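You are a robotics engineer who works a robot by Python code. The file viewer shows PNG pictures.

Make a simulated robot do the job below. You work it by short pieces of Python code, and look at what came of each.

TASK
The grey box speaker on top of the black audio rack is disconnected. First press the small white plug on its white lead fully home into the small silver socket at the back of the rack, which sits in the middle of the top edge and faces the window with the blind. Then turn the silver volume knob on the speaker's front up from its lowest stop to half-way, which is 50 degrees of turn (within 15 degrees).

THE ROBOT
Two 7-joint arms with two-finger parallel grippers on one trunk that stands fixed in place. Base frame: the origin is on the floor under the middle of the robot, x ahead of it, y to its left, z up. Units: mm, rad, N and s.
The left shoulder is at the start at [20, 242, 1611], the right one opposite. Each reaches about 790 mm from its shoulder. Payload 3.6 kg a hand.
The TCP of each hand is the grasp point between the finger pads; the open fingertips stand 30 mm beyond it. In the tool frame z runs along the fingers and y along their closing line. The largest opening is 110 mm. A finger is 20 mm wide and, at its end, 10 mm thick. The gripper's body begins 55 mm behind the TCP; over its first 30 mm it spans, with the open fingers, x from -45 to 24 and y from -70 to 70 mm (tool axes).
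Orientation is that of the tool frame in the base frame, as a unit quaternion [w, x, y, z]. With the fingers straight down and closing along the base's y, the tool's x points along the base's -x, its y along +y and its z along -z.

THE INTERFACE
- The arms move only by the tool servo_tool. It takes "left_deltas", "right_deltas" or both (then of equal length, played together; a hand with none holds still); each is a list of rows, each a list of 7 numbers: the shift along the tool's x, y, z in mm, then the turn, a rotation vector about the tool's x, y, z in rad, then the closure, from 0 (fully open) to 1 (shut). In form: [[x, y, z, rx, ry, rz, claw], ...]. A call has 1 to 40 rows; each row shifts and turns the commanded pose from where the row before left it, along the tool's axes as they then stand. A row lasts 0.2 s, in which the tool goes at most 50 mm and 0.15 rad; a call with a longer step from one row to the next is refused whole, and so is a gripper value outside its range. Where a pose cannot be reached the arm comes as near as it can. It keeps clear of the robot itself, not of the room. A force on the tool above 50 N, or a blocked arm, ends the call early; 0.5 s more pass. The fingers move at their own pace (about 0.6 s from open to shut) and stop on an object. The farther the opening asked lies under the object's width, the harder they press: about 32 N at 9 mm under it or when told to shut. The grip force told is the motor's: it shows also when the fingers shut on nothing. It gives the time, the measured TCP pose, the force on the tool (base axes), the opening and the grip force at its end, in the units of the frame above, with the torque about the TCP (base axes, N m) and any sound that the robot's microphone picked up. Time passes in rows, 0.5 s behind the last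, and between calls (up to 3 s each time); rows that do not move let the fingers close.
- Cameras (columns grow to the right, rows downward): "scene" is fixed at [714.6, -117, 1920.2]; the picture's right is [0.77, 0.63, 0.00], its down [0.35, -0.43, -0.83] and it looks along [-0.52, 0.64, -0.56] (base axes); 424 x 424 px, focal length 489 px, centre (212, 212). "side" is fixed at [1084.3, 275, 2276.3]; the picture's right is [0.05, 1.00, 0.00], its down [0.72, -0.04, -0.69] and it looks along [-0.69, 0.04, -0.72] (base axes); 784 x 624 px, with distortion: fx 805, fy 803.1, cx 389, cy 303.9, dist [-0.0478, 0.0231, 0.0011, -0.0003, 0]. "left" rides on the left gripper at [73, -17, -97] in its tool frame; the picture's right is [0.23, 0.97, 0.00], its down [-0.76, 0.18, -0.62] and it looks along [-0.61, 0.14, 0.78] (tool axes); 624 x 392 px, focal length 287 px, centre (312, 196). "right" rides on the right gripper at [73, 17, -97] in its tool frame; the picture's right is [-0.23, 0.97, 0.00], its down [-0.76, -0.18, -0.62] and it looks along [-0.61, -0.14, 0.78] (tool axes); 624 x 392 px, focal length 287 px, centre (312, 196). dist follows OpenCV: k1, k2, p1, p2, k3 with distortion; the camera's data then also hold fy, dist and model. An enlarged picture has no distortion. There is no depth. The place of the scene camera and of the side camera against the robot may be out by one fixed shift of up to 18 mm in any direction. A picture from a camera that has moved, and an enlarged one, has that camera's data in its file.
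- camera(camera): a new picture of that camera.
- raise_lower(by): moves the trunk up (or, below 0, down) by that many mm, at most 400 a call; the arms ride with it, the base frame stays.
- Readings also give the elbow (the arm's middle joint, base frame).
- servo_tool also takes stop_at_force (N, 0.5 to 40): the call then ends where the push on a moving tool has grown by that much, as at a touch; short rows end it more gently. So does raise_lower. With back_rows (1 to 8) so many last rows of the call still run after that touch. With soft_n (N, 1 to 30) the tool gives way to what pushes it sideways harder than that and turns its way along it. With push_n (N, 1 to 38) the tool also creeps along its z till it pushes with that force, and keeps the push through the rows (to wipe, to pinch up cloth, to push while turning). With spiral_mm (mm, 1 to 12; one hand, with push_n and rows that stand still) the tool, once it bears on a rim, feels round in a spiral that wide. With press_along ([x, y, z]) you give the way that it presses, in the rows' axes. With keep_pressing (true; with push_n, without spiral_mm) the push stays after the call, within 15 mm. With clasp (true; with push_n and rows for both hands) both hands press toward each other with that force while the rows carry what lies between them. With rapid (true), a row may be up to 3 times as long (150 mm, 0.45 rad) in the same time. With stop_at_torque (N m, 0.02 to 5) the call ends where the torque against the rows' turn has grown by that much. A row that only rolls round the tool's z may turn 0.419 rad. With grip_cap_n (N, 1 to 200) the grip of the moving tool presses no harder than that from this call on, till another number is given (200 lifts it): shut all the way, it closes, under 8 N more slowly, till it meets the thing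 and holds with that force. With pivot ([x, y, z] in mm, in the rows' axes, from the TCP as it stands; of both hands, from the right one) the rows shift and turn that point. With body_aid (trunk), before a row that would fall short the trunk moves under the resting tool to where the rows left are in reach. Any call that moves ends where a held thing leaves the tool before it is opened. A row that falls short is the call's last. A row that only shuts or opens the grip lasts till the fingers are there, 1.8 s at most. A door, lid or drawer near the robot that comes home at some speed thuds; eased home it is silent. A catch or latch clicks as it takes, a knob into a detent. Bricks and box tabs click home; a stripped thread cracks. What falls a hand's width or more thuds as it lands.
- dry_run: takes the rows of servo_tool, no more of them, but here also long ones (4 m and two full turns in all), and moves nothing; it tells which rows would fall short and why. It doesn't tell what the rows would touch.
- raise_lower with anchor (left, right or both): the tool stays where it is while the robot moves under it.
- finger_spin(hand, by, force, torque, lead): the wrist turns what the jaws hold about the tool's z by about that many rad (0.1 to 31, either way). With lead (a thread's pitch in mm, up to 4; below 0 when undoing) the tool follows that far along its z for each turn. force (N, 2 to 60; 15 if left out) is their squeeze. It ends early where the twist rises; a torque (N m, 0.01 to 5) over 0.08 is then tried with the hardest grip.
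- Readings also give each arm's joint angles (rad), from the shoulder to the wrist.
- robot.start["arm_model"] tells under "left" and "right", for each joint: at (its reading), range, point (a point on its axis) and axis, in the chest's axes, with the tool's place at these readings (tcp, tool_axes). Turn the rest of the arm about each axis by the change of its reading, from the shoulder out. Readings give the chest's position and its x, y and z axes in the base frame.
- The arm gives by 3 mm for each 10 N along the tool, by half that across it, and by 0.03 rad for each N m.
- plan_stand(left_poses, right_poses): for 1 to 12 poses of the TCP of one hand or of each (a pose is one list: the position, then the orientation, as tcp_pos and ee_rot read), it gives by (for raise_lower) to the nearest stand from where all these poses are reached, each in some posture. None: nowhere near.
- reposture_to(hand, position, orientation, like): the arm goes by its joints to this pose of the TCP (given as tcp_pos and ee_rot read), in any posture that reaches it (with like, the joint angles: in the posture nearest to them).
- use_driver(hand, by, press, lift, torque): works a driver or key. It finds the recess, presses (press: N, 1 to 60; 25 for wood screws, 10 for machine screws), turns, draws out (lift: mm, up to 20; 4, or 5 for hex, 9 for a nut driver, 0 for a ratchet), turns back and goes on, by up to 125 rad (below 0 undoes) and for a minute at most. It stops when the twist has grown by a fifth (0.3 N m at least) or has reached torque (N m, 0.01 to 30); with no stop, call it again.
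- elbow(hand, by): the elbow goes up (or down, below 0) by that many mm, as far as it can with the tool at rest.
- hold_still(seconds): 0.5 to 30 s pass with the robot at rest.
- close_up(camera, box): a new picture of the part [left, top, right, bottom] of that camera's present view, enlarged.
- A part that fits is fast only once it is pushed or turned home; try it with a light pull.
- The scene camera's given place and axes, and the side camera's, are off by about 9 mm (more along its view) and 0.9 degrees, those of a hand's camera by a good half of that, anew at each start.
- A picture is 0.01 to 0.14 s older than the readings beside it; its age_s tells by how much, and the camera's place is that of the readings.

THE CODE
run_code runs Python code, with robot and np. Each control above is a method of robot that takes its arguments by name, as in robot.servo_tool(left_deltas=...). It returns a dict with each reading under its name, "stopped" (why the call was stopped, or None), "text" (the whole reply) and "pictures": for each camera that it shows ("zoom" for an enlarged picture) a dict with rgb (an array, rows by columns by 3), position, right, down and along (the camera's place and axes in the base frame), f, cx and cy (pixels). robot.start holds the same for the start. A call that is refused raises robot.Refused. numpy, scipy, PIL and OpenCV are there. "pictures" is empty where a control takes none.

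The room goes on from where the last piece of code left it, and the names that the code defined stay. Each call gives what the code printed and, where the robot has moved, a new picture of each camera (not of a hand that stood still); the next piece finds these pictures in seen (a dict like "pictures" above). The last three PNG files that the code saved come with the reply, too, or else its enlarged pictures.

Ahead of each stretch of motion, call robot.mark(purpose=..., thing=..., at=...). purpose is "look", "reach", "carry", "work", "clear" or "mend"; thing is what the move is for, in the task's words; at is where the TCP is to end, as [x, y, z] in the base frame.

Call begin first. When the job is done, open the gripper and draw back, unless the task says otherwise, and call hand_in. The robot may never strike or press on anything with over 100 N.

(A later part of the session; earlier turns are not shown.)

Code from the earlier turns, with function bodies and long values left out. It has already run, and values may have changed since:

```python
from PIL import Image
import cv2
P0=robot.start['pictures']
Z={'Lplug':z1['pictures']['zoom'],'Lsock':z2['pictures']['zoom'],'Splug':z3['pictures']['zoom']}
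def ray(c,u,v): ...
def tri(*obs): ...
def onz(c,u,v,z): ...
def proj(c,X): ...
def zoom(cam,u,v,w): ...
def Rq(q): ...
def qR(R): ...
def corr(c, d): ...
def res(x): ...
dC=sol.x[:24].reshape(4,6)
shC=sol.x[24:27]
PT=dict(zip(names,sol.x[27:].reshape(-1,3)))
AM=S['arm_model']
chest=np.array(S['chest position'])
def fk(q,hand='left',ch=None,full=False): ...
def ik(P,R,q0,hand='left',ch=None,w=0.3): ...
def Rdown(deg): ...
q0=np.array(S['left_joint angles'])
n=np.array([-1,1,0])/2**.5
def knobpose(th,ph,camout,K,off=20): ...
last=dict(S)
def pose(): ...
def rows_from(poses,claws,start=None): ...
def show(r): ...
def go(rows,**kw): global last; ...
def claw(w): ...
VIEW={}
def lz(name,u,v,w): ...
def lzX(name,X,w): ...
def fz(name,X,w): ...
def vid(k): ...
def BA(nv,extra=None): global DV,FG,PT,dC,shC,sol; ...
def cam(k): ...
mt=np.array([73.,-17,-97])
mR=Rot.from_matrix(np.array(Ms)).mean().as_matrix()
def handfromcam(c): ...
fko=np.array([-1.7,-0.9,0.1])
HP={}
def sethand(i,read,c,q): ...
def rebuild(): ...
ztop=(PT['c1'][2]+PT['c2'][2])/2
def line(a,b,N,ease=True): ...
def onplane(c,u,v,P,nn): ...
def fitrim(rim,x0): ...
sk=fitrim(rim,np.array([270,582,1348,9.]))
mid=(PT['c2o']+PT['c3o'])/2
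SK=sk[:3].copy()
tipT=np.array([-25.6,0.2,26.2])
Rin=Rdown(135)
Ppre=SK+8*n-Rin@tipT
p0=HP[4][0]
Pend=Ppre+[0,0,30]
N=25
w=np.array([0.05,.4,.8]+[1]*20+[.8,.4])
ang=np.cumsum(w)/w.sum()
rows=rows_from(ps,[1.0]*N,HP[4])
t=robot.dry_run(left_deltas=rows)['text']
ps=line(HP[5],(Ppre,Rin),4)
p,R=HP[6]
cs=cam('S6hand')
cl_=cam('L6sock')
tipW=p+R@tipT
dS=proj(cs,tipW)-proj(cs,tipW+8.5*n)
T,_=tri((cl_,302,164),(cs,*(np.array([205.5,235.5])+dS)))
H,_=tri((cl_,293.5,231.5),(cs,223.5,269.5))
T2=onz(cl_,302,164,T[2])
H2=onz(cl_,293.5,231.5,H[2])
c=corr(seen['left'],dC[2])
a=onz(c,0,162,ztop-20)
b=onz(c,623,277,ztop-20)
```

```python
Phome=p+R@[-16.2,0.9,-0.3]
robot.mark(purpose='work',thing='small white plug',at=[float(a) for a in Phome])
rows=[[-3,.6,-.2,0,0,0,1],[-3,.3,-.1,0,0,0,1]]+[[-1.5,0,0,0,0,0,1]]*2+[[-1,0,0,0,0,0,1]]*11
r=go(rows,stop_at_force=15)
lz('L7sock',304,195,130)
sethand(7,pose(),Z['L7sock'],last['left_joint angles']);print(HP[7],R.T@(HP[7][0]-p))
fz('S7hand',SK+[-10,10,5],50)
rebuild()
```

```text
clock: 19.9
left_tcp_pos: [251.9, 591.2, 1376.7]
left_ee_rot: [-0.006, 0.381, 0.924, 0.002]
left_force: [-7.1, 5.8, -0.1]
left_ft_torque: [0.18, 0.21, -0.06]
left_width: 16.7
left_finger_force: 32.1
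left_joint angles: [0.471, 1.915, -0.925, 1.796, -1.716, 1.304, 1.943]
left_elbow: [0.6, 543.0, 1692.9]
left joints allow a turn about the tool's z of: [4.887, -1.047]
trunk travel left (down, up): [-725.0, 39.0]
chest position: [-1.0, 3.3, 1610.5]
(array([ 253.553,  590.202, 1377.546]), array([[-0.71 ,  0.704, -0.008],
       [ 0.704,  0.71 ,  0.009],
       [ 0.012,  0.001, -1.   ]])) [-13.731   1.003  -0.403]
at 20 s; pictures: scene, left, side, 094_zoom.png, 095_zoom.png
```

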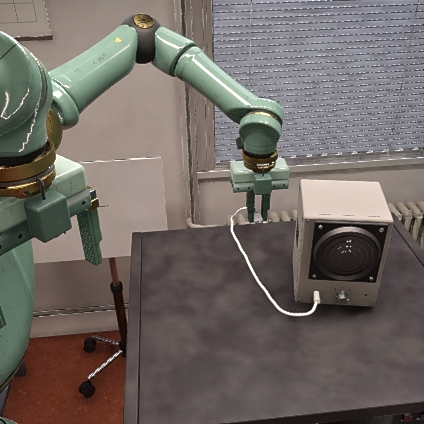

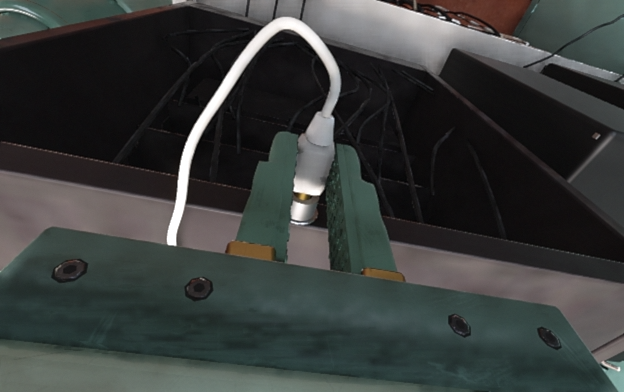

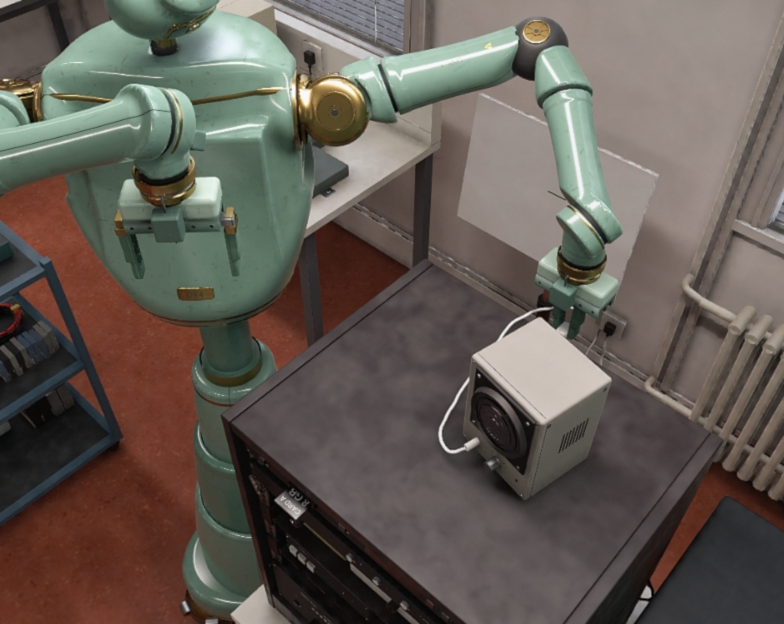

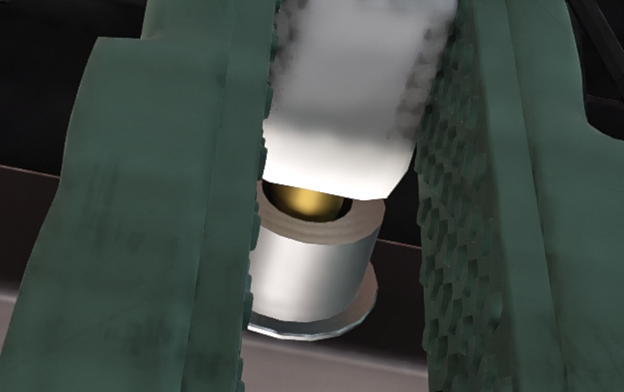

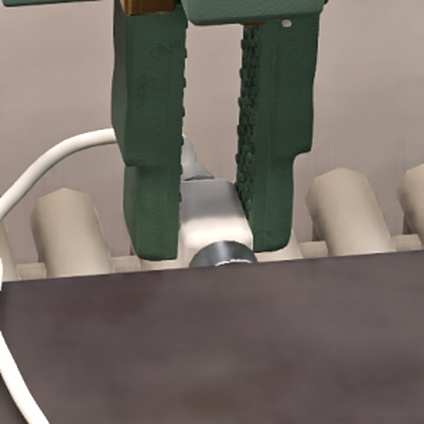

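```python
def holeT(k,u,v):
    c=cam(k);pp,RR=VIEW[k];return RR.T@(onplane(c,u,v,pp+RR@[0,0,26.4],RR[:,2])-pp)
print(holeT('L6sock',293.5,231.5),holeT('L7sock',307,193))
r=go([[-1.2,0,0,0,0,0,1]]*13+[[0,0,0,0,0,0,1]]*2,stop_at_force=16)
lz('L8sock',304,195,130)
sethand(8,pose(),Z['L8sock'],last['left_joint angles']);print(R.T@(pose()[0]-p),R.T@(handfromcam(Z['L8sock'])[0]-p))
fz('S8hand',SK+[-10,10,5],50)
rebuild()
```

```text
[-33.439   0.898  26.4  ] [-21.052  -0.079  26.4  ]
clock: 22.4
left_tcp_pos: [255.1, 587.9, 1377.3]
left_ee_rot: [-0.01, 0.379, 0.926, 0.003]
left_force: [-7.6, 5.0, -0.7]
left_ft_torque: [0.12, 0.14, -0.06]
left_width: 16.6
left_finger_force: 32.2
left_joint angles: [0.456, 1.902, -0.899, 1.798, -1.738, 1.326, 1.96]
left_elbow: [3.7, 543.4, 1690.4]
left joints allow a turn about the tool's z of: [4.887, -1.047]
trunk travel left (down, up): [-724.0, 39.0]
chest position: [-3.0, 1.8, 1610.8]
heard: snap
stopped in row 10 (left hand): the force on the tool changed by as much as was asked; the commanded pose now lies on the row's line, as far along as the tool got
[-16.451   0.459  -0.163] [-17.459   0.655  -0.638]
at 22 s; pictures: scene, left, side, 098_zoom.png, 099_zoom.png
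```

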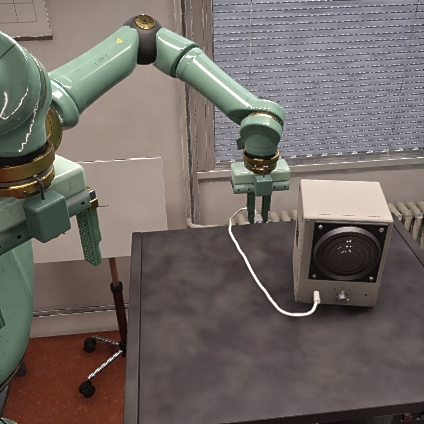

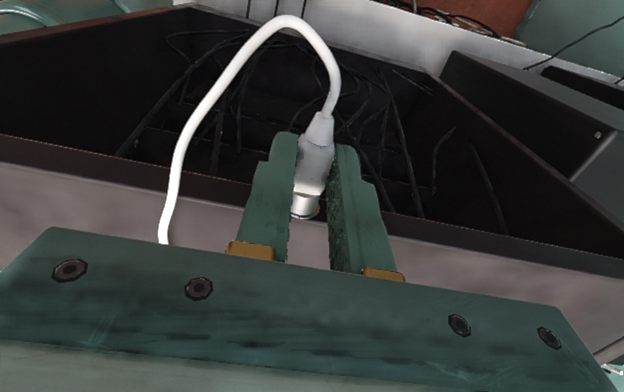

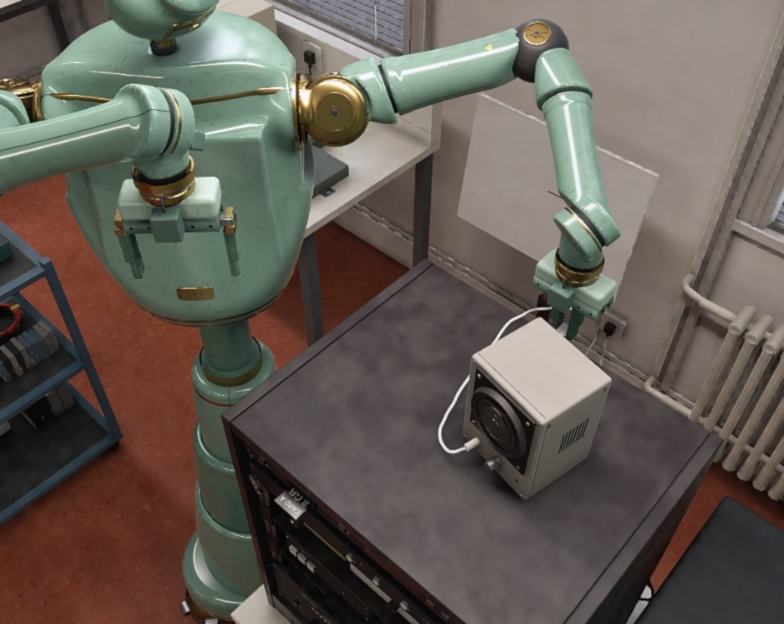

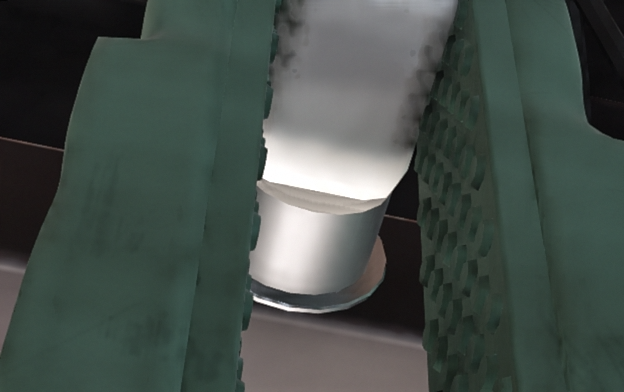

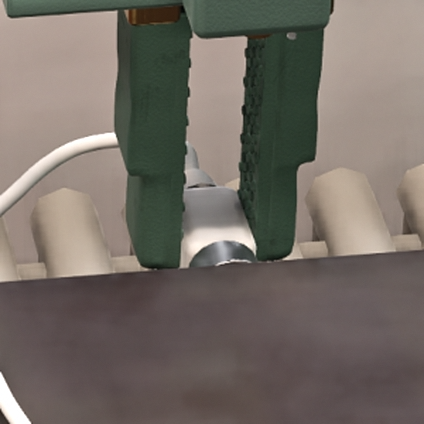

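```python
robot.mark(purpose='work',thing='small white plug',at=[float(a) for a in pose()[0]])
r=go([[1.5,0,0,0,0,0,1]]*5+[[0,0,0,0,0,0,1]]*2)
print('along n',np.array(r['left_mean force'])@n)
lz('L9sock',304,195,130)
print(R.T@(pose()[0]-p))
```

```text
clock: 23.9
left_tcp_pos: [254.7, 588.4, 1376.9]
left_ee_rot: [-0.001, 0.383, 0.924, 0.001]
left_force: [0.9, -3.9, -2.7]
left_mean force: [1.46, -3.43, -2.64]
left_ft_torque: [-0.06, -0.02, -0.04]
left_width: 16.6
left_finger_force: 31.8
left_joint angles: [0.475, 1.916, -0.935, 1.794, -1.698, 1.286, 1.934]
left_elbow: [-3.2, 544.5, 1693.5]
left joints allow a turn about the tool's z of: [4.887, -1.047]
trunk travel left (down, up): [-724.0, 39.0]
chest position: [0.8, 0.8, 1611.8]
along n -3.457752160002217
[-15.816   0.532   0.238]
at 24 s; pictures: scene, right, side, 102_zoom.png
```

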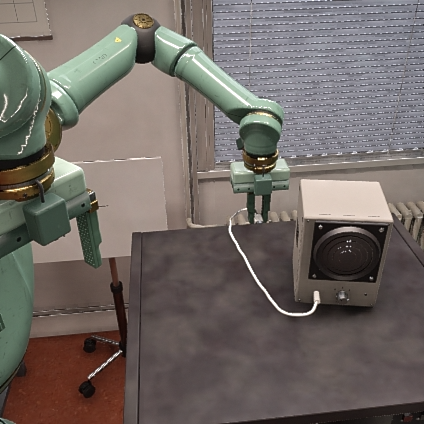

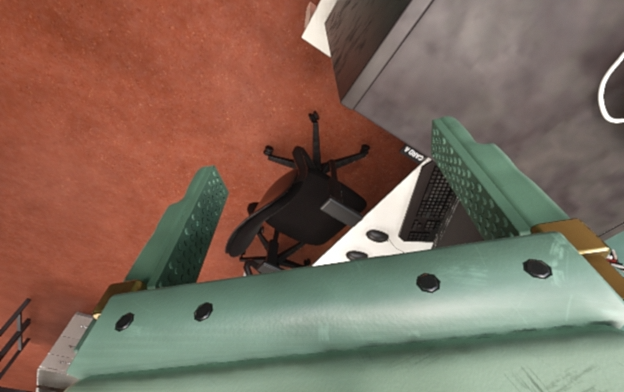

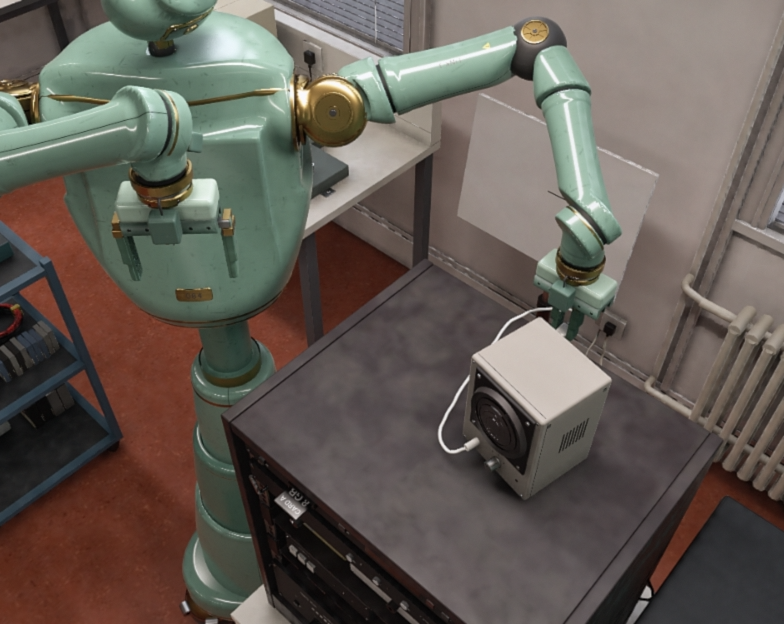

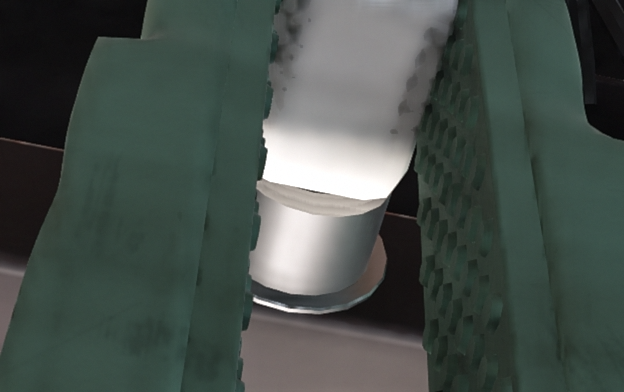

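```python
wc=(PT['sTL']+PT['sTR']+PT['sBL']+PT['sBR'])/4
fz('S9w',wc+[0,0,-25],100);fz('D9w',wc+[0,0,-25],150)
F0=(PT['ssBL']+PT['ssBR'])/2
d=PT['ssBR']+PT['ssTR']-PT['ssBL']-PT['ssTL'];d[2]=0;rt=d/np.linalg.norm(d);an=np.array([rt[1],-rt[0],0]);up=np.array([0,0,1.])
SF=np.array([rt,an,up])
for k in ('knob','sTL','sBR','led','ssTL'): print(k,SF@(PT[k]-F0))
print(SF@(wc-F0))
fz('S9k',PT['knob'],36)
```

```text
knob [ 7.755 16.515 18.921]
sTL [-39.058   5.712 150.407]
sBR [46.996  5.649 58.274]
led [44.8    0.006 20.946]
ssTL [-57.04   -0.029 156.098]
[  3.903   5.751 104.321]
at 24 s; pictures: 104_zoom.png, 105_zoom.png, 106_zoom.png
```

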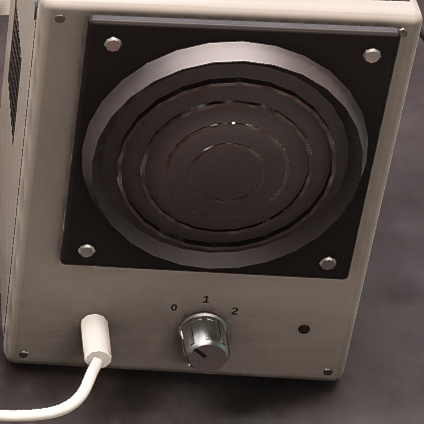

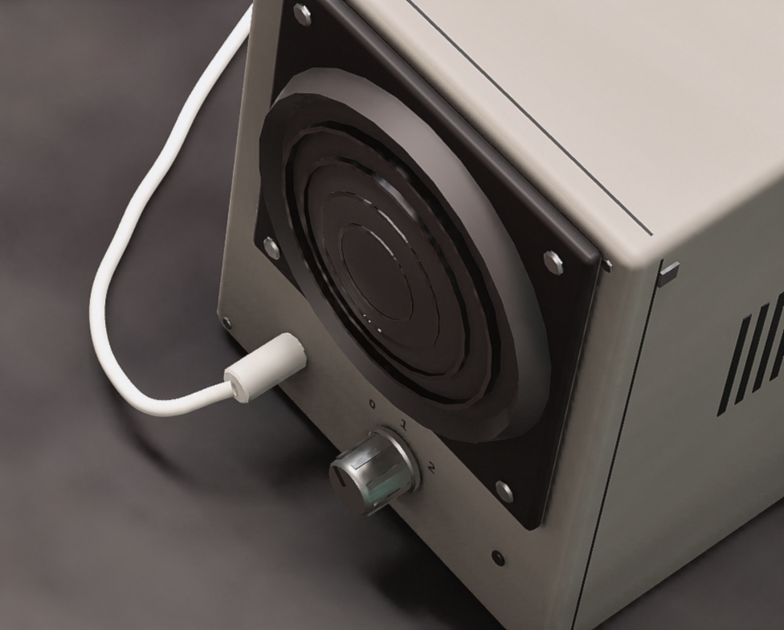

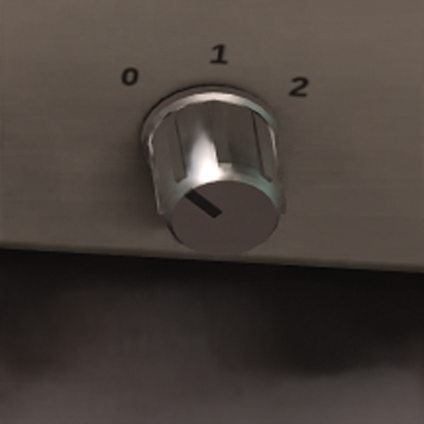

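```python
def sf(k,u,v,h): return SF@(onplane(cam(k),u,v,F0+an*h,an)-F0)
print('knob edge',sf('S9k',169,215,16.5),sf('S9k',279,220,16.5),'mark',sf('S9k',188,193,16.5),sf('S9k',217,214,16.5))
print('0,1,2',sf('S9k',130,76,-.5),sf('S9k',219,54,-.5),sf('S9k',299,87,-.5))
crest=[(264,120),(280,99),(310,93),(345,100),(420,155),(480,245),(510,330),(508,385),(490,425),(465,441)]
for h in (6,9,12,15):
    print(h,[round(float(np.hypot(*(sf('D9w',u,v,h)-SF@(wc-F0))[[0,2]])),1) for u,v in crest])
print('conn end',SF@(tri((cam('S9w'),97,360),(cam('D9w'),234,387))[0]-F0))
# lead near the speaker
cS=corr(P0['scene'],dC[0]);cS['position']=cS['position']+shC
sl=np.array([(97,360),(88,390),(72,407),(40,415),(0,415)],float)
sl=np.vstack([np.linspace(sl[i],sl[i+1],20) for i in range(4)])
for uv in [(200,399),(165,409),(130,397),(105,360)]:
    best=min((tri((cam('S9w'),*s),(cam('D9w'),*uv)) for s in sl),key=lambda t:t[1][0]);print(SF@(best[0]-F0),best[1])
for uv in [(281,311),(262,287),(248,262)]: print(SF@(onz(cS,*uv,1363)-F0))
# hand geometry from view 1
p1,R1=HP[1]
for uv in [(65,127),(71,213),(125,255),(226,250),(329,107),(357,68),(317,35),(295,80),(87,70),(235,70)]:
    print(uv,[R1.T@(onplane(cam('S1hand'),*uv,p1+R1[:,1]*y,R1[:,1])-p1) for y in (-17,15,65)])
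```

```text
knob edge [ 1.051 16.5   18.775] [15.323 16.5   19.069] mark [ 3.014 16.5   22.91 ] [ 7.214 16.5   19.473]
0,1,2 [-3.378 -0.5   27.663] [ 7.748 -0.5   32.486] [18.908 -0.5   27.453]
6 [50.8, 47.4, 43.2, 40.9, 38.7, 36.6, 37.2, 38.7, 44.6, 51.1]
9 [47.8, 46.1, 43.9, 43.6, 44.0, 42.3, 41.4, 40.5, 43.5, 48.0]
12 [45.5, 45.5, 45.5, 46.9, 49.4, 48.1, 45.9, 43.0, 43.2, 45.6]
15 [43.9, 45.8, 47.7, 50.7, 54.9, 53.8, 50.8, 46.1, 43.8, 44.0]
conn end [-32.145  19.709  17.636]
[-34.574  28.691  17.239] [0.1, 0.1]
[-39.146  36.037  13.328] [0.0, 0.0]
[-38.622  48.789  30.406] [0.0, 0.0]
[-66.091  33.468   0.295] [0.1, 0.1]
[-86.339  17.452  -9.073]
[-117.997  -37.023   -9.073]
[-144.846 -102.235   -9.073]
(65, 127) [array([-43.424, -17.   , -91.889]), array([ -45.969,   15.   , -105.254]), array([ -49.946,   65.   , -126.137])]
(71, 213) [array([-41.73, -17.  , -45.91]), array([-44.351,  15.   , -61.307]), array([-48.445,  65.   , -85.363])]
(125, 255) [array([-14.688, -17.   , -20.429]), array([-18.503,  15.   , -36.951]), array([-24.464,  65.   , -62.767])]
(226, 250) [array([ 37.596, -17.   , -19.48 ]), array([ 31.471,  15.   , -36.044]), array([ 21.901,  65.   , -61.925])]
(329, 107) [array([ 86.745, -17.   , -94.154]), array([  78.449,   15.   , -107.419]), array([  65.487,   65.   , -128.145])]
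(357, 68) [array([  99.342,  -17.   , -113.363]), array([  90.489,   15.   , -125.779]), array([  76.657,   65.   , -145.18 ])]
(317, 35) [array([  78.581,  -17.   , -131.004]), array([  70.645,   15.   , -142.641]), array([  58.246,   65.   , -160.824])]
(295, 80) [array([  69.03 ,  -17.   , -109.074]), array([  61.517,   15.   , -121.68 ]), array([  49.777,   65.   , -141.376])]
(87, 70) [array([ -32.097,  -17.   , -120.06 ]), array([ -35.143,   15.   , -132.18 ]), array([ -39.902,   65.   , -151.118])]
(235, 70) [array([  39.369,  -17.   , -115.869]), array([  33.166,   15.   , -128.174]), array([  23.474,   65.   , -147.402])]
at 24 s; pictures: none, as the robot has not moved
```

```python
def boxpts(x,y,z,st=5):
    g=[np.linspace(a,b,max(2,int((b-a)/st)+1)) for a,b in (x,y,z)]
    return np.array(np.meshgrid(*g)).reshape(3,-1).T
def handpts(w):
    cube=boxpts((-11,11),(-11,11),(-26,1))@mR.T+mt
    a=np.linspace(0,2*np.pi,24)
    wr=np.vstack([np.c_[40*np.cos(a),40*np.sin(a),np.full(24,z)] for z in range(-100,-230,-15)])
    return {'fing':np.vstack([boxpts((-10,10),(w/2,w/2+11),(5,30),3),boxpts((-10,10),(-w/2-11,-w/2),(5,30),3),boxpts((-11,11),(w/2,w/2+17),(-55,5)),boxpts((-11,11),(-w/2-17,-w/2),(-55,5))]),
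     'body':boxpts((-24,24),(-66,66),(-100,-55)),'box':boxpts((-45,-20),(-18,18),(-100,-55)),'cam':cube,'wrist':wr}
def sdbox(X,lo,hi):
    q=np.maximum(np.array(lo)-X,X-np.array(hi));return np.linalg.norm(np.maximum(q,0),axis=1)+np.minimum(q.max(1),0)
leadS=np.array([[-32,20,17.6],[-34.5,29,17],[-39,36,13],[-52,39,7],[-66,33,0],[-86,17,-9],[-118,-37,-9],[-145,-102,-9]])
leadS=np.vstack([np.linspace(leadS[i],leadS[i+1],8) for i in range(len(leadS)-1)])
def clear(P,R,w):
    o={}
    for k,H in handpts(w).items():
        W=P+H@R.T;X=(W-F0)@SF.T
        ring=np.hypot(np.hypot(X[:,0]-4,X[:,2]-104.3)-46,X[:,1]-5)-6.5
        spk=np.minimum(np.minimum(sdbox(X,(-63,-125,-11),(63,0,163)),sdbox(X,(-47,0,51),(55,6,158))),ring)
        for nm,dv in (('spk',spk),('top',W[:,2]-ztop),('conn',sdbox(X,(-37,0,13),(-27,20,23))),('lead',np.linalg.norm(X[:,None]-leadS[None],axis=2).min(1)-2)):
            v=round(float(dv.min()),1)
            if nm not in o or v<o[nm][0]: o[nm]=(v,k)
    return o
KP=F0+SF.T@[8.0,15,19.0]
qn=np.array(last['left_joint angles'])
for co,th in ((1,54),(1,57),(0,52)):
    for ph in (-50,-45,-25,0,5):
        P,R_=knobpose(th,ph,co,KP,25)
        print(co,th,ph,round(np.linalg.norm(P-R_[:,2]*190-[20,242,1611])),clear(P,R_,16),robot.plan_stand(left_poses=[list(P)+qR(R_)])['text'][:40])
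m=AM['left'];pp=np.array(m['point'])
print(max(np.linalg.norm(fk(np.r_[q0[:3],a,q0[4:]],full=True)[2][5]-[19.2,241.4,1611.7]) for a in np.linspace(.035,1,50)))
```

```text
1 54 -50 471 {'spk': (4.0, 'fing'), 'top': (9.0, 'fing'), 'conn': (0.8, 'fing'), 'lead': (0.7, 'fing')} by: 0.0
1 54 -45 477 {'spk': (4.0, 'fing'), 'top': (9.4, 'fing'), 'conn': (0.8, 'fing'), 'lead': (2.4, 'fing')} by: 0.0
1 54 -25 514 {'spk': (4.0, 'fing'), 'top': (12.9, 'fing'), 'conn': (5.6, 'fing'), 'lead': (10.6, 'fing')} by: 0.0
1 54 0 578 {'spk': (4.0, 'fing'), 'top': (20.0, 'fing'), 'conn': (16.0, 'fing'), 'lead': (19.1, 'fing')} by: None
1 54 5 592 {'spk': (4.0, 'fing'), 'top': (18.4, 'fing'), 'conn': (15.4, 'fing'), 'lead': (18.7, 'fing')} by: None
1 57 -50 461 {'spk': (3.9, 'fing'), 'top': (9.1, 'fing'), 'conn': (-0.6, 'fing'), 'lead': (0.5, 'fing')} by: 0.0
1 57 -45 468 {'spk': (3.9, 'fing'), 'top': (9.6, 'fing'), 'conn': (-0.6, 'fing'), 'lead': (2.3, 'fing')} by: 0.0
1 57 -25 507 {'spk': (3.9, 'fing'), 'top': (13.1, 'fing'), 'conn': (5.4, 'fing'), 'lead': (10.6, 'fing')} by: 0.0
1 57 0 574 {'spk': (3.9, 'fing'), 'top': (20.3, 'fing'), 'conn': (16.0, 'fing'), 'lead': (19.1, 'fing')} by: None
1 57 5 588 {'spk': (3.9, 'fing'), 'top': (18.6, 'fing'), 'conn': (15.4, 'fing'), 'lead': (18.7, 'fing')} by: None
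0 52 -50 478 {'spk': (4.0, 'fing'), 'top': (8.9, 'fing'), 'conn': (1.7, 'fing'), 'lead': (0.8, 'fing')} by: 0.0
0 52 -45 483 {'spk': (4.0, 'fing'), 'top': (9.3, 'fing'), 'conn': (1.4, 'fing'), 'lead': (2.7, 'fing')} by: 0.0
0 52 -25 519 {'spk': (4.0, 'fing'), 'top': (12.7, 'fing'), 'conn': (5.9, 'fing'), 'lead': (10.7, 'fing')} by: 0.0
0 52 0 581 {'spk': (4.0, 'fing'), 'top': (19.8, 'fing'), 'conn': (16.0, 'fing'), 'lead': (19.1, 'fing')} by: None
0 52 5 594 {'spk': (4.0, 'fing'), 'top': (18.2, 'fing'), 'conn': (15.4, 'fing'), 'lead': (18.8, 'fing')} by: None
602.7352396761779
at 24 s; pictures: scene, side
```

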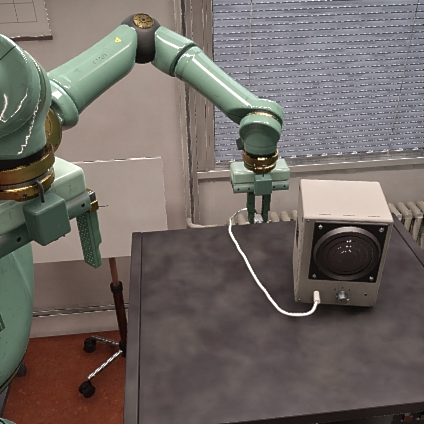

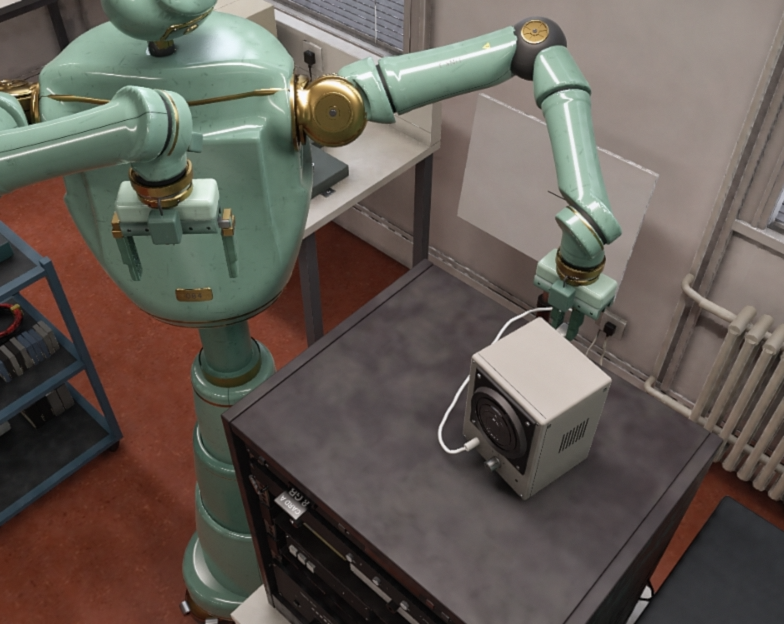

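```python
for th in (25,30,35,40,45,50):
    for co in (1,0):
        print(th,co,[(ph,min((v[0],k,v[1]) for k,v in clear(*knobpose(th,ph,co,KP,25),22).items() if not(k=='spk' and v[1]=='fing'))) for ph in (-60,-50,-40,-30)])
def chain(keys,q,ch=None,N=6):
    for a,b in zip(keys[:-1],keys[1:]):
        for P,R_ in line(a,b,N,False): q,er=ik(P,R_,q,ch=ch)
    return q,er
pn=pose()
for dz in (0,-100):
  ch=chest+[0,0,dz]
  for th in (35,45,54):
    q,er=chain([pn,(np.array([300,420,1480.]),Rdown(40)),knobpose(th,-50,1,KP,25)],qn,ch)
    o=[]
    print(dz,th,q,round(er,1),fk(q,ch=ch,full=True)[2][3])
    for ph in range(-40,16,5):
        P,R_=knobpose(th,ph,1,KP,25)
        q,er=ik(P+fko,R_,q,ch=ch);o.append((ph,round(float(er),1)))
        if ph in(-10,0): print('   ',ph,q,fk(q,ch=ch,full=True)[2][3])
    print('   ',o)
```

```text
25 1 [(-60, (-21.2, 'top', 'body')), (-50, (-12.9, 'top', 'body')), (-40, (-3.3, 'top', 'body')), (-30, (7.2, 'top', 'cam'))]
25 0 [(-60, (-21.2, 'top', 'body')), (-50, (-12.9, 'top', 'body')), (-40, (-3.3, 'top', 'body')), (-30, (7.3, 'top', 'body'))]
30 1 [(-60, (-17.6, 'top', 'body')), (-50, (-8.3, 'top', 'body')), (-40, (2.2, 'top', 'body')), (-30, (6.9, 'conn', 'fing'))]
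30 0 [(-60, (-17.6, 'top', 'body')), (-50, (-8.3, 'top', 'body')), (-40, (2.2, 'top', 'body')), (-30, (6.9, 'conn', 'fing'))]
35 1 [(-60, (-14.1, 'top', 'body')), (-50, (-3.8, 'top', 'body')), (-40, (4.1, 'lead', 'fing')), (-30, (5.1, 'conn', 'fing'))]
35 0 [(-60, (-14.1, 'top', 'body')), (-50, (-3.8, 'top', 'body')), (-40, (4.1, 'lead', 'fing')), (-30, (5.1, 'conn', 'fing'))]
40 1 [(-60, (-10.7, 'top', 'body')), (-50, (0.6, 'top', 'body')), (-40, (3.3, 'conn', 'fing')), (-30, (3.3, 'conn', 'fing'))]
40 0 [(-60, (-10.7, 'top', 'body')), (-50, (0.6, 'top', 'body')), (-40, (3.3, 'conn', 'fing')), (-30, (3.3, 'conn', 'fing'))]
45 1 [(-60, (-7.5, 'top', 'body')), (-50, (0.3, 'lead', 'fing')), (-40, (1.4, 'conn', 'fing')), (-30, (1.7, 'conn', 'fing'))]
45 0 [(-60, (-7.5, 'top', 'body')), (-50, (0.3, 'lead', 'fing')), (-40, (1.4, 'conn', 'fing')), (-30, (1.7, 'conn', 'fing'))]
50 1 [(-60, (-4.3, 'top', 'body')), (-50, (-1.1, 'lead', 'fing')), (-40, (-0.6, 'conn', 'fing')), (-30, (1.4, 'conn', 'fing'))]
50 0 [(-60, (-4.3, 'top', 'body')), (-50, (-1.1, 'lead', 'fing')), (-40, (-0.6, 'conn', 'fing')), (-30, (1.4, 'conn', 'fing'))]
0 35 [-1.132  2.546  0.611  1.621 -2.572  1.95  -0.292] 75.0 [ 271.683  402.56  1703.66 ]
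    -10 [-1.132  2.546  0.651  1.41  -2.217  1.928 -0.97 ] [ 271.868  401.786 1704.503]
    0 [-1.132  2.546  0.649  1.363 -2.15   1.949 -1.146] [ 271.86   401.825 1704.46 ]
    [(-40, 71.9), (-35, 71.6), (-30, 72.1), (-25, 73.2), (-20, 75.0), (-15, 77.4), (-10, 80.5), (-5, 84.1), (0, 88.3), (5, 93.0), (10, 98.2), (15, 103.8)]
0 45 [-1.132  2.546  0.602  1.645 -2.569  1.847 -0.224] 48.8 [ 271.637  402.739 1703.473]
    -10 [-1.132  2.546  0.651  1.366 -2.102  1.82  -0.946] [ 271.872  401.771 1704.519]
    0 [-1.132  2.546  0.646  1.306 -2.015  1.848 -1.128] [ 271.847  401.88  1704.398]
    [(-40, 44.8), (-35, 44.5), (-30, 45.1), (-25, 46.6), (-20, 48.9), (-15, 52.2), (-10, 56.2), (-5, 60.9), (0, 66.4), (5, 72.4), (10, 79.0), (15, 86.1)]
0 54 [-1.132  2.546  0.587  1.667 -2.574  1.752 -0.155] 25.3 [ 271.559  403.032 1703.172]
    -10 [-1.132  2.546  0.645  1.321 -1.99   1.72  -0.942] [ 271.844  401.896 1704.38 ]
    0 [-1.132  2.546  0.634  1.25  -1.885  1.758 -1.132] [ 271.796  402.101 1704.154]
    [(-40, 20.5), (-35, 20.1), (-30, 20.8), (-25, 22.7), (-20, 25.7), (-15, 29.7), (-10, 34.7), (-5, 40.5), (0, 47.1), (5, 54.4), (10, 62.3), (15, 70.7)]
-100 35 [-1.132  2.546  0.807  1.5   -2.842  2.344 -0.716] 39.7 [ 272.306  398.978 1608.055]
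    -10 [-1.132  2.546  0.869  1.284 -2.609  2.412 -1.415] [ 272.35   397.967 1609.576]
    0 [-1.132  2.546  0.867  1.236 -2.569  2.446 -1.593] [ 272.35   398.    1609.524]
    [(-40, 38.7), (-35, 39.9), (-30, 41.6), (-25, 44.0), (-20, 46.9), (-15, 50.4), (-10, 54.5), (-5, 59.0), (0, 63.9), (5, 69.2), (10, 74.9), (15, 80.9)]
-100 45 [-1.132  2.546  0.822  1.527 -2.829  2.269 -0.66 ] 12.4 [ 272.323  398.729 1608.416]
    -10 [-1.132  2.546  0.892  1.222 -2.463  2.296 -1.361] [ 272.347  397.616 1610.143]
    0 [-1.132  2.546  0.886  1.161 -2.408  2.337 -1.538] [ 272.349  397.709 1609.991]
    [(-40, 12.2), (-35, 13.6), (-30, 16.0), (-25, 19.1), (-20, 23.0), (-15, 27.5), (-10, 32.8), (-5, 38.6), (0, 44.9), (5, 51.7), (10, 58.9), (15, 66.4)]
-100 54 [-1.042  2.546  0.721  1.605 -2.654  2.035 -0.481] 0.0 [ 262.667  400.468 1628.319]
    -10 [-1.132  2.546  0.906  1.159 -2.334  2.199 -1.338] [ 272.34   397.405 1610.494]
    0 [-1.132  2.546  0.894  1.087 -2.266  2.247 -1.515] [ 272.346  397.58  1610.202]
    [(-40, 0.0), (-35, 0.0), (-30, 0.0), (-25, 0.0), (-20, 1.5), (-15, 7.1), (-10, 13.5), (-5, 20.5), (0, 28.1), (5, 36.2), (10, 44.7), (15, 53.5)]
at 24 s; pictures: none, as the robot has not moved
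```

```python
import time
m=AM['left'];AX=np.array(m['axis']);AX/=np.linalg.norm(AX,axis=1)[:,None];PP=np.array(m['point']);AT=np.array(m['at']);RG=np.array(m['range']);TA=np.array(m['tool_axes']).T;TC=np.array(m['tcp'])
KX=[np.array([[0,-a[2],a[1]],[a[2],0,-a[0]],[-a[1],a[0],0]]) for a in AX];KX2=[k@k for k in KX]
def fkj(q,dz=0):
    R=np.eye(3);t=chest+[0,0,dz]-fko;ps=np.zeros((7,3));ax=np.zeros((7,3))
    for i in range(7):
        ps[i]=R@PP[i]+t;ax[i]=R@AX[i];a=q[i]-AT[i]
        Ri=np.eye(3)+np.sin(a)*KX[i]+(1-np.cos(a))*KX2[i]
        t=t+R@(PP[i]-Ri@PP[i]);R=R@Ri
    return R@TC+t,R@TA,ps,ax
def ik2(P,R,q,dz=0,it=80,mg=.04):
    q=np.clip(q,RG[:,0]+mg,RG[:,1]-mg)
    for _ in range(it):
        p,r,ps,ax=fkj(q,dz);er=np.r_[P-p,200*cv2.Rodrigues(R@r.T)[0].ravel()]
        ne=np.linalg.norm(er)
        if ne<.05: break
        J=np.vstack([np.cross(ax,p-ps).T,200*ax.T])
        for _2 in range(2):
            dq=J.T@np.linalg.solve(J@J.T+(4+3*ne)*np.eye(6),er)
            bad=((q<=RG[:,0]+mg+1e-6)&(dq<0))|((q>=RG[:,1]-mg-1e-6)&(dq>0))
            if not bad.any(): break
            J[:,bad]=0
        dq*=min(1,.4/np.abs(dq).max())
        q=np.clip(q+dq,RG[:,0]+mg,RG[:,1]-mg)
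    return q,ne
rng=np.random.default_rng(0);t0=time.time()
for dz in (0,-60,-120,-200):
  for th in (40,46,52,58):
    o=[]
    for ph in (-20,-10,-5,0,5,10):
        P,R_=knobpose(th,ph,1,KP,25)
        best=None
        for j in range(14):
            s=ik2(P,R_,rng.uniform(RG[:,0],RG[:,1]),dz,50)
            if best is None or s[1]<best[1]: best=s
            if best[1]<.1:break
        o.append((ph,round(float(best[1]),1)))
        if ph==-5: b5=best[0]
    print(dz,th,o,b5,fkj(b5,dz)[2][3])
print(time.time()-t0)
```

```text
0 40 [(-20, 0.0), (-10, 0.0), (-5, 0.0), (0, 0.0), (5, 4.7), (10, 17.8)] [ 1.122  0.031  0.155  0.645  1.036  2.625 -2.446] [ 314.226  256.402 1502.532]
0 46 [(-20, 0.0), (-10, 0.0), (-5, 0.0), (0, 0.0), (5, 0.0), (10, 8.7)] [ 1.079  0.077  0.073  0.78   0.367 -2.768  2.962] [ 308.731  268.531 1490.78 ]
0 52 [(-20, 0.0), (-10, 0.0), (-5, 0.0), (0, 0.0), (5, 0.0), (10, 3.3)] [ 1.201 -0.2    0.852  0.887 -0.807 -2.145  2.313] [ 317.009  202.04  1517.591]
0 58 [(-20, 0.0), (-10, 0.0), (-5, 0.0), (0, 0.0), (5, 0.0), (10, 0.0)] [ 1.865 -0.141  2.47   0.978 -0.236  1.364 -1.591] [ 325.478  216.474 1680.435]
-60 40 [(-20, 0.0), (-10, 0.0), (-5, 0.0), (0, 0.0), (5, 0.5), (10, 8.6)] [ 1.243 -0.114  0.577  0.719 -0.574 -2.454  2.554] [ 323.928  222.812 1474.547]
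code31:24: RuntimeWarning: divide by zero encountered in scalar divide
  dq*=min(1,.4/np.abs(dq).max())
-60 46 [(-20, 0.0), (-10, 0.0), (-5, 0.0), (0, 0.0), (5, 0.0), (10, 5.3)] [ 1.731  0.458 -2.031  0.822 -2.748  2.512 -1.715] [ 310.591  356.668 1585.673]
-60 52 [(-20, 0.0), (-10, 0.0), (-5, 0.0), (0, 0.0), (5, 0.0), (10, 2.0)] [ 1.71   0.545 -1.869  0.91  -2.822  2.523 -1.703] [ 300.515  380.215 1582.513]
-60 58 [(-20, 0.0), (-10, 0.0), (-5, 0.0), (0, 0.0), (5, 0.0), (10, 0.0)] [ 1.168 -0.02   0.386  0.986  0.166 -2.786  2.728] [ 318.631  246.984 1454.274]
-120 40 [(-20, 0.0), (-10, 0.0), (-5, 0.0), (0, 0.0), (5, 1.7), (10, 9.7)] [ 1.846  0.348 -2.249  0.709 -2.729  2.633 -1.923] [ 315.536  327.199 1556.024]
-120 46 [(-20, 0.0), (-10, 0.0), (-5, 0.0), (0, 0.0), (5, 0.0), (10, 11.6)] [ 1.378 -0.155  0.718  0.795 -0.685 -2.455  2.424] [ 330.536  213.072 1453.88 ]
-120 52 [(-20, 0.0), (-10, 0.0), (-5, 0.0), (0, 0.0), (5, 0.0), (10, 4.7)] [ 1.853  0.513 -1.976  0.871 -2.804  2.618 -1.845] [ 297.712  372.036 1560.251]
-120 58 [(-20, 0.0), (-10, 0.0), (-5, 0.0), (0, 0.0), (5, 0.0), (10, 1.9)] [ 1.479 -0.23   1.006  0.937 -0.915 -2.255  2.205] [ 330.386  195.17  1479.16 ]
-200 40 [(-20, 0.0), (-10, 0.0), (-5, 0.0), (0, 0.9), (5, 11.2), (10, 21.4)] [ 1.984  0.231 -2.526  0.548 -2.535  2.659 -2.139] [ 312.022  297.43  1513.514]
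-200 46 [(-20, 0.0), (-10, 0.0), (-5, 0.0), (0, 0.0), (5, 7.8), (10, 17.3)] [ 1.975  0.346 -2.192  0.628  2.758 -2.822 -2.854] [ 304.76   325.708 1514.771]
-200 52 [(-20, 0.0), (-10, 0.0), (-5, 0.0), (0, 0.0), (5, 5.3), (10, 16.1)] [ 1.984  0.422 -2.055  0.699  2.722 -2.822 -2.814] [ 296.669  346.34  1517.927]
-200 58 [(-20, 0.0), (-10, 0.0), (-5, 0.0), (0, 0.0), (5, 5.9), (10, 17.6)] [ 1.986  0.492 -1.94   0.762  2.681 -2.796 -2.806] [ 288.404  365.646 1518.397]
4.061397075653076
at 24 s; pictures: none, as the robot has not moved
```

```python
pn=pose()
for co,th in ((1,57),(0,52)):
  for phe in (-5,0,5,10):
    keys=[(pn[0]+[0,0,70],pn[1]),(np.array([300,400,1480.]),Rdown(40 if co else 110)),knobpose(th,-35,co,KP,70),knobpose(th,-35,co,KP,25),knobpose(th,-20,co,KP,25),knobpose(th,phe,co,KP,25)]
    print(co,th,phe,robot.dry_run(left_deltas=rows_from(keys,[.7]*len(keys)))['text'],'\n')
```

```text
1 57 -5 every row is in reach 

1 57 0 every row is in reach 

1 57 5 every row is in reach 

1 57 10 every row is in reach 

0 52 -5 every row is in reach 

0 52 0 every row is in reach 

0 52 5 every row is in reach 

0 52 10 every row is in reach
at 24 s; pictures: scene, side
```

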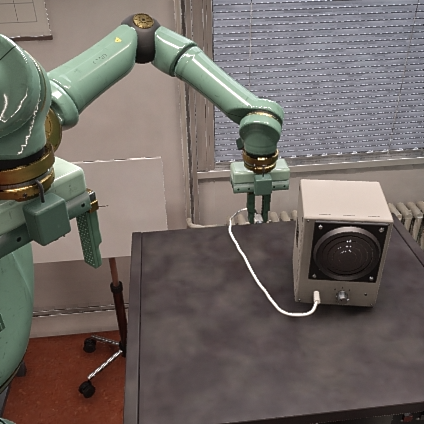

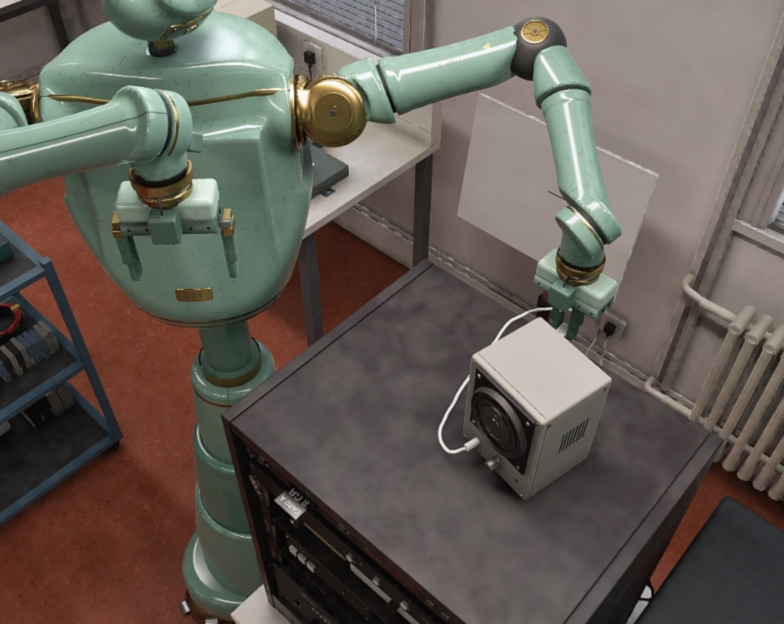

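```python
for co in (1,0):
 for th in (36,42,48,54):
    keys=[(pn[0]+[0,0,70],pn[1]),(np.array([300,400,1480.]),Rdown(40 if co else 110)),knobpose(th,-40,co,KP,70),knobpose(th,-40,co,KP,25)]+[knobpose(th,ph,co,KP,25) for ph in (-30,-20,-10,0,5,10,15,20)]
    r=robot.dry_run(left_deltas=rows_from(keys,[.7]*len(keys)))
    print(co,th,r['text'],'\n')
print(r.keys())
```

```text
1 36 left hand would fall short: row 9, 10, 11, 12 (row 9: the arm is stretched; short by 2.0 mm and 0.087 rad; no clear posture reaches the last pose from here; it does with the tool turned by [0.052, -0.332, -0.401] rad about the base axes; with body_aid the robot looks for a place from which the rows are in reach) 

1 42 left hand would fall short: row 10, 11, 12 (row 10: the arm is stretched; short by 3.0 mm and 0.087 rad; no clear posture reaches the last pose from here; it does with the tool turned by [0.087, -0.367, -0.367] rad about the base axes; with body_aid the robot looks for a place from which the rows are in reach) 

1 48 left hand would fall short: row 11, 12 (row 11: the arm is stretched; short by 4.0 mm and 0.122 rad; no clear posture reaches the last pose from here; it does with the tool turned by [0.105, -0.384, -0.332] rad about the base axes; with body_aid the robot looks for a place from which the rows are in reach) 

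1 54 left hand would fall short: row 11, 12 (row 11: the arm is stretched; short by 4.0 mm and 0.087 rad; no clear posture reaches the last pose from here; it does with the tool turned by [0.14, -0.419, -0.297] rad about the base axes; with body_aid the robot looks for a place from which the rows are in reach) 

0 36 left hand would fall short: row 9, 10, 11, 12 (row 9: the arm is stretched; short by 3.0 mm and 0.07 rad; no clear posture reaches the last pose from here; it does with the tool turned by [0.052, -0.332, -0.401] rad about the base axes; with body_aid the robot looks for a place from which the rows are in reach) 

0 42 left hand would fall short: row 10, 11, 12 (row 10: the arm is stretched; short by 4.0 mm and 0.087 rad; no clear posture reaches the last pose from here; it does with the tool turned by [0.087, -0.367, -0.367] rad about the base axes; with body_aid the robot looks for a place from which the rows are in reach) 

0 48 left hand would fall short: row 11, 12 (row 11: the arm is stretched; short by 4.0 mm and 0.122 rad; no clear posture reaches the last pose from here; it does with the tool turned by [0.105, -0.384, -0.332] rad about the base axes; with body_aid the robot looks for a place from which the rows are in reach) 

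0 54 left hand would fall short: row 11, 12 (row 11: the arm is stretched; short by 4.0 mm and 0.087 rad; no clear posture reaches the last pose from here; it does with the tool turned by [0.14, -0.419, -0.297] rad about the base axes; with body_aid the robot looks for a place from which the rows are in reach) 

dict_keys(['stopped', 'text', 'left hand would fall short', 'pictures'])
at 24 s; pictures: scene, side
```

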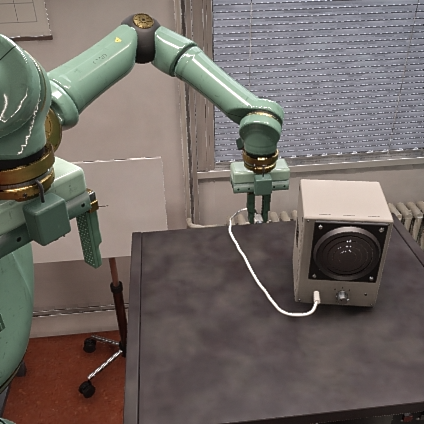

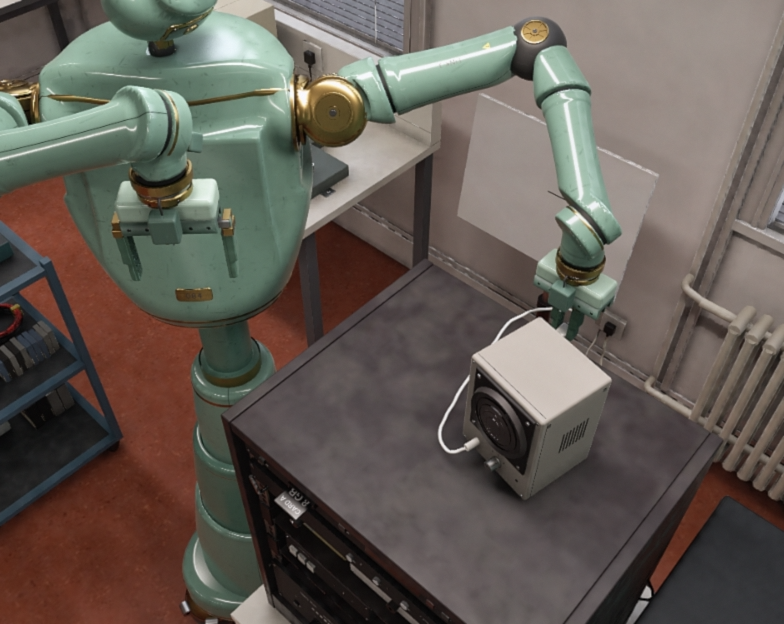

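```python
Pup=pn[0]+[0,0,62]-10*n
robot.mark(purpose='clear',thing='small white plug',at=[float(a) for a in Pup])
c36=claw(36)
rows=[[-2,-0.5,0.7,0,0,0,1],[0,0,0,0,0,0,c36],[0,0,-8,0,0,0,c36],[0,0,-18,0,0,0,c36],[-3,0,-22,0,0,0,c36],[-7,0,-14,0,0,0,c36]]
r=go(rows)
lzX('Lxplug',SK+15*n,130)
fz('Sxplug',SK+[-10,10,5],50)
for s in (0,28.5,40.5): print(proj(corr(Z['Lxplug'],dC[2]),H+s*n))
```

```text
clock: 25.8
left_tcp_pos: [260.7, 581.3, 1436.4]
left_ee_rot: [-0.001, 0.383, 0.924, 0.001]
left_force: [-1.1, 0.2, -0.6]
left_ft_torque: [-0.06, 0.01, 0.0]
left_width: 35.7
left_finger_force: 0.0
left_joint angles: [0.468, 1.997, -0.792, 1.819, -1.67, 1.44, 1.878]
left_elbow: [-10.4, 535.5, 1717.5]
left joints allow a turn about the tool's z of: [4.887, -1.047]
trunk travel left (down, up): [-724.0, 39.0]
chest position: [1.3, 0.2, 1611.8]
[286.895 301.344]
[339.259  95.998]
[364.53   -3.103]
at 26 s; pictures: scene, left, side, 143_zoom.png, 144_zoom.png
```

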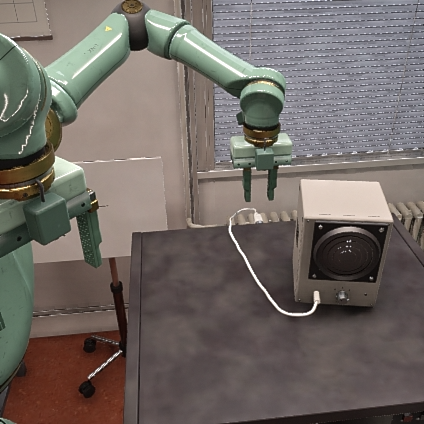

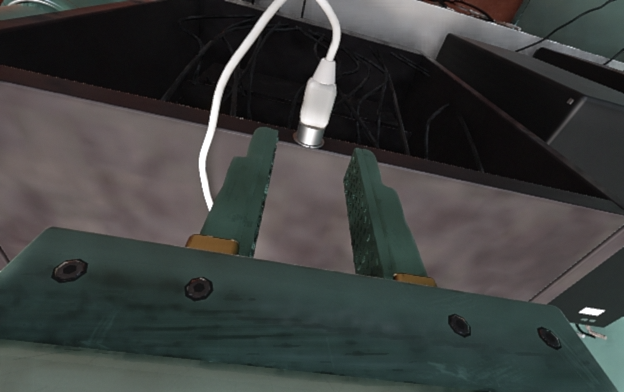

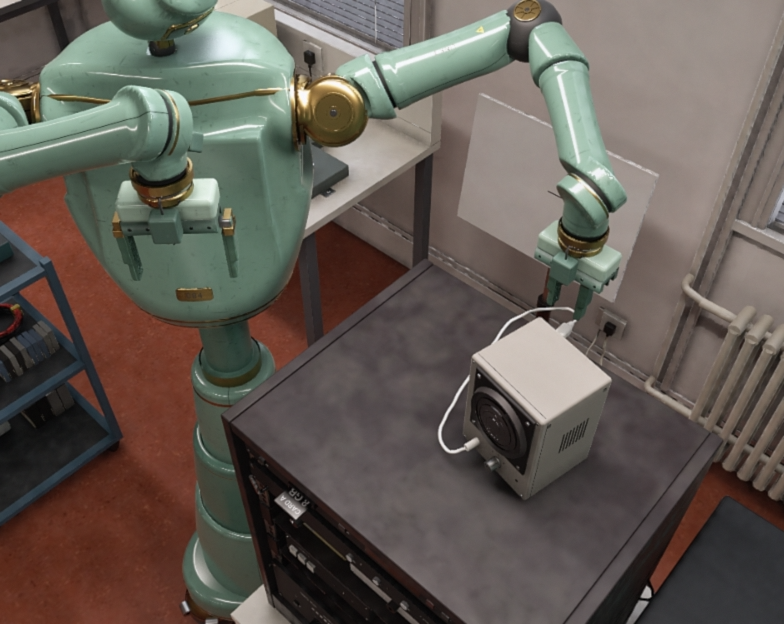

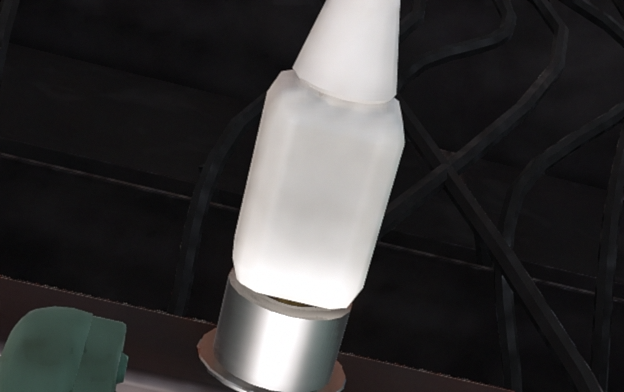

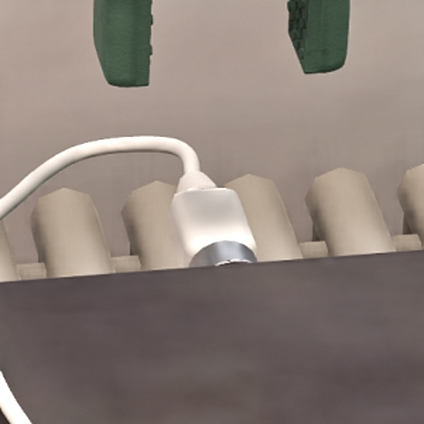

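```python
c=lzX('Lxplug2',SK+2*n,50)
Image.fromarray(c['rgb']).resize((1248,784),Image.LANCZOS).save('a.png')
ims=[Image.fromarray(Z[k]['rgb']).crop((160,160,280,280)).resize((480,480),Image.LANCZOS) for k in ('S7hand','S8hand','Sxplug')]
Image.fromarray(np.hstack([np.array(i) for i in ims])).save('b.png')
ims=[Image.fromarray(Z[k]['rgb']).crop((240,150,410,320)).resize((480,480),Image.LANCZOS) for k in ('L7sock','L8sock','L9sock')]
Image.fromarray(np.hstack([np.array(i) for i in ims])).save('c.png')
for k in ('S7hand','S8hand','Sxplug'): print(k,Z[k]['cx'],Z[k]['cy'],Z[k]['rgb'][176:196,220:227].mean((1,2)).round())
for k in ('L7sock','L8sock','L9sock'):
    g=Z[k]['rgb'][:,300:310].mean((1,2));d=np.abs(np.diff(g));print(k,[(i,round(d[i])) for i in range(170,350) if d[i]>8 and d[i]>=d[i-1] and d[i]>=d[i+1]])
```

```text
S7hand -178.1 169.6 [143. 144. 150. 153. 151. 145. 142. 144. 143. 141. 140. 138. 136. 135. 133. 132. 131. 130. 129. 128.]
S8hand -178.1 169.6 [143. 142. 142. 142. 141. 142. 142. 143. 146. 151. 163. 167. 151. 146. 146. 142. 142. 139. 134. 132.]
Sxplug -178.1 169.6 [134. 133. 132. 132. 132. 131. 130. 132. 136. 137. 120. 148. 239. 247. 223. 215. 212. 211. 210. 205.]
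L7sock [(188, 34), (213, 21), (220, 38), (242, 51), (321, 60), (333, 49), (336, 29), (339, 74), (349, 9)]
L8sock [(188, 50), (209, 22), (293, 69), (305, 10), (308, 78), (311, 91)]
L9sock [(188, 64), (190, 30), (211, 23), (294, 64), (306, 37), (309, 60), (312, 92)]
at 26 s; pictures: a.png, b.png, c.png
```

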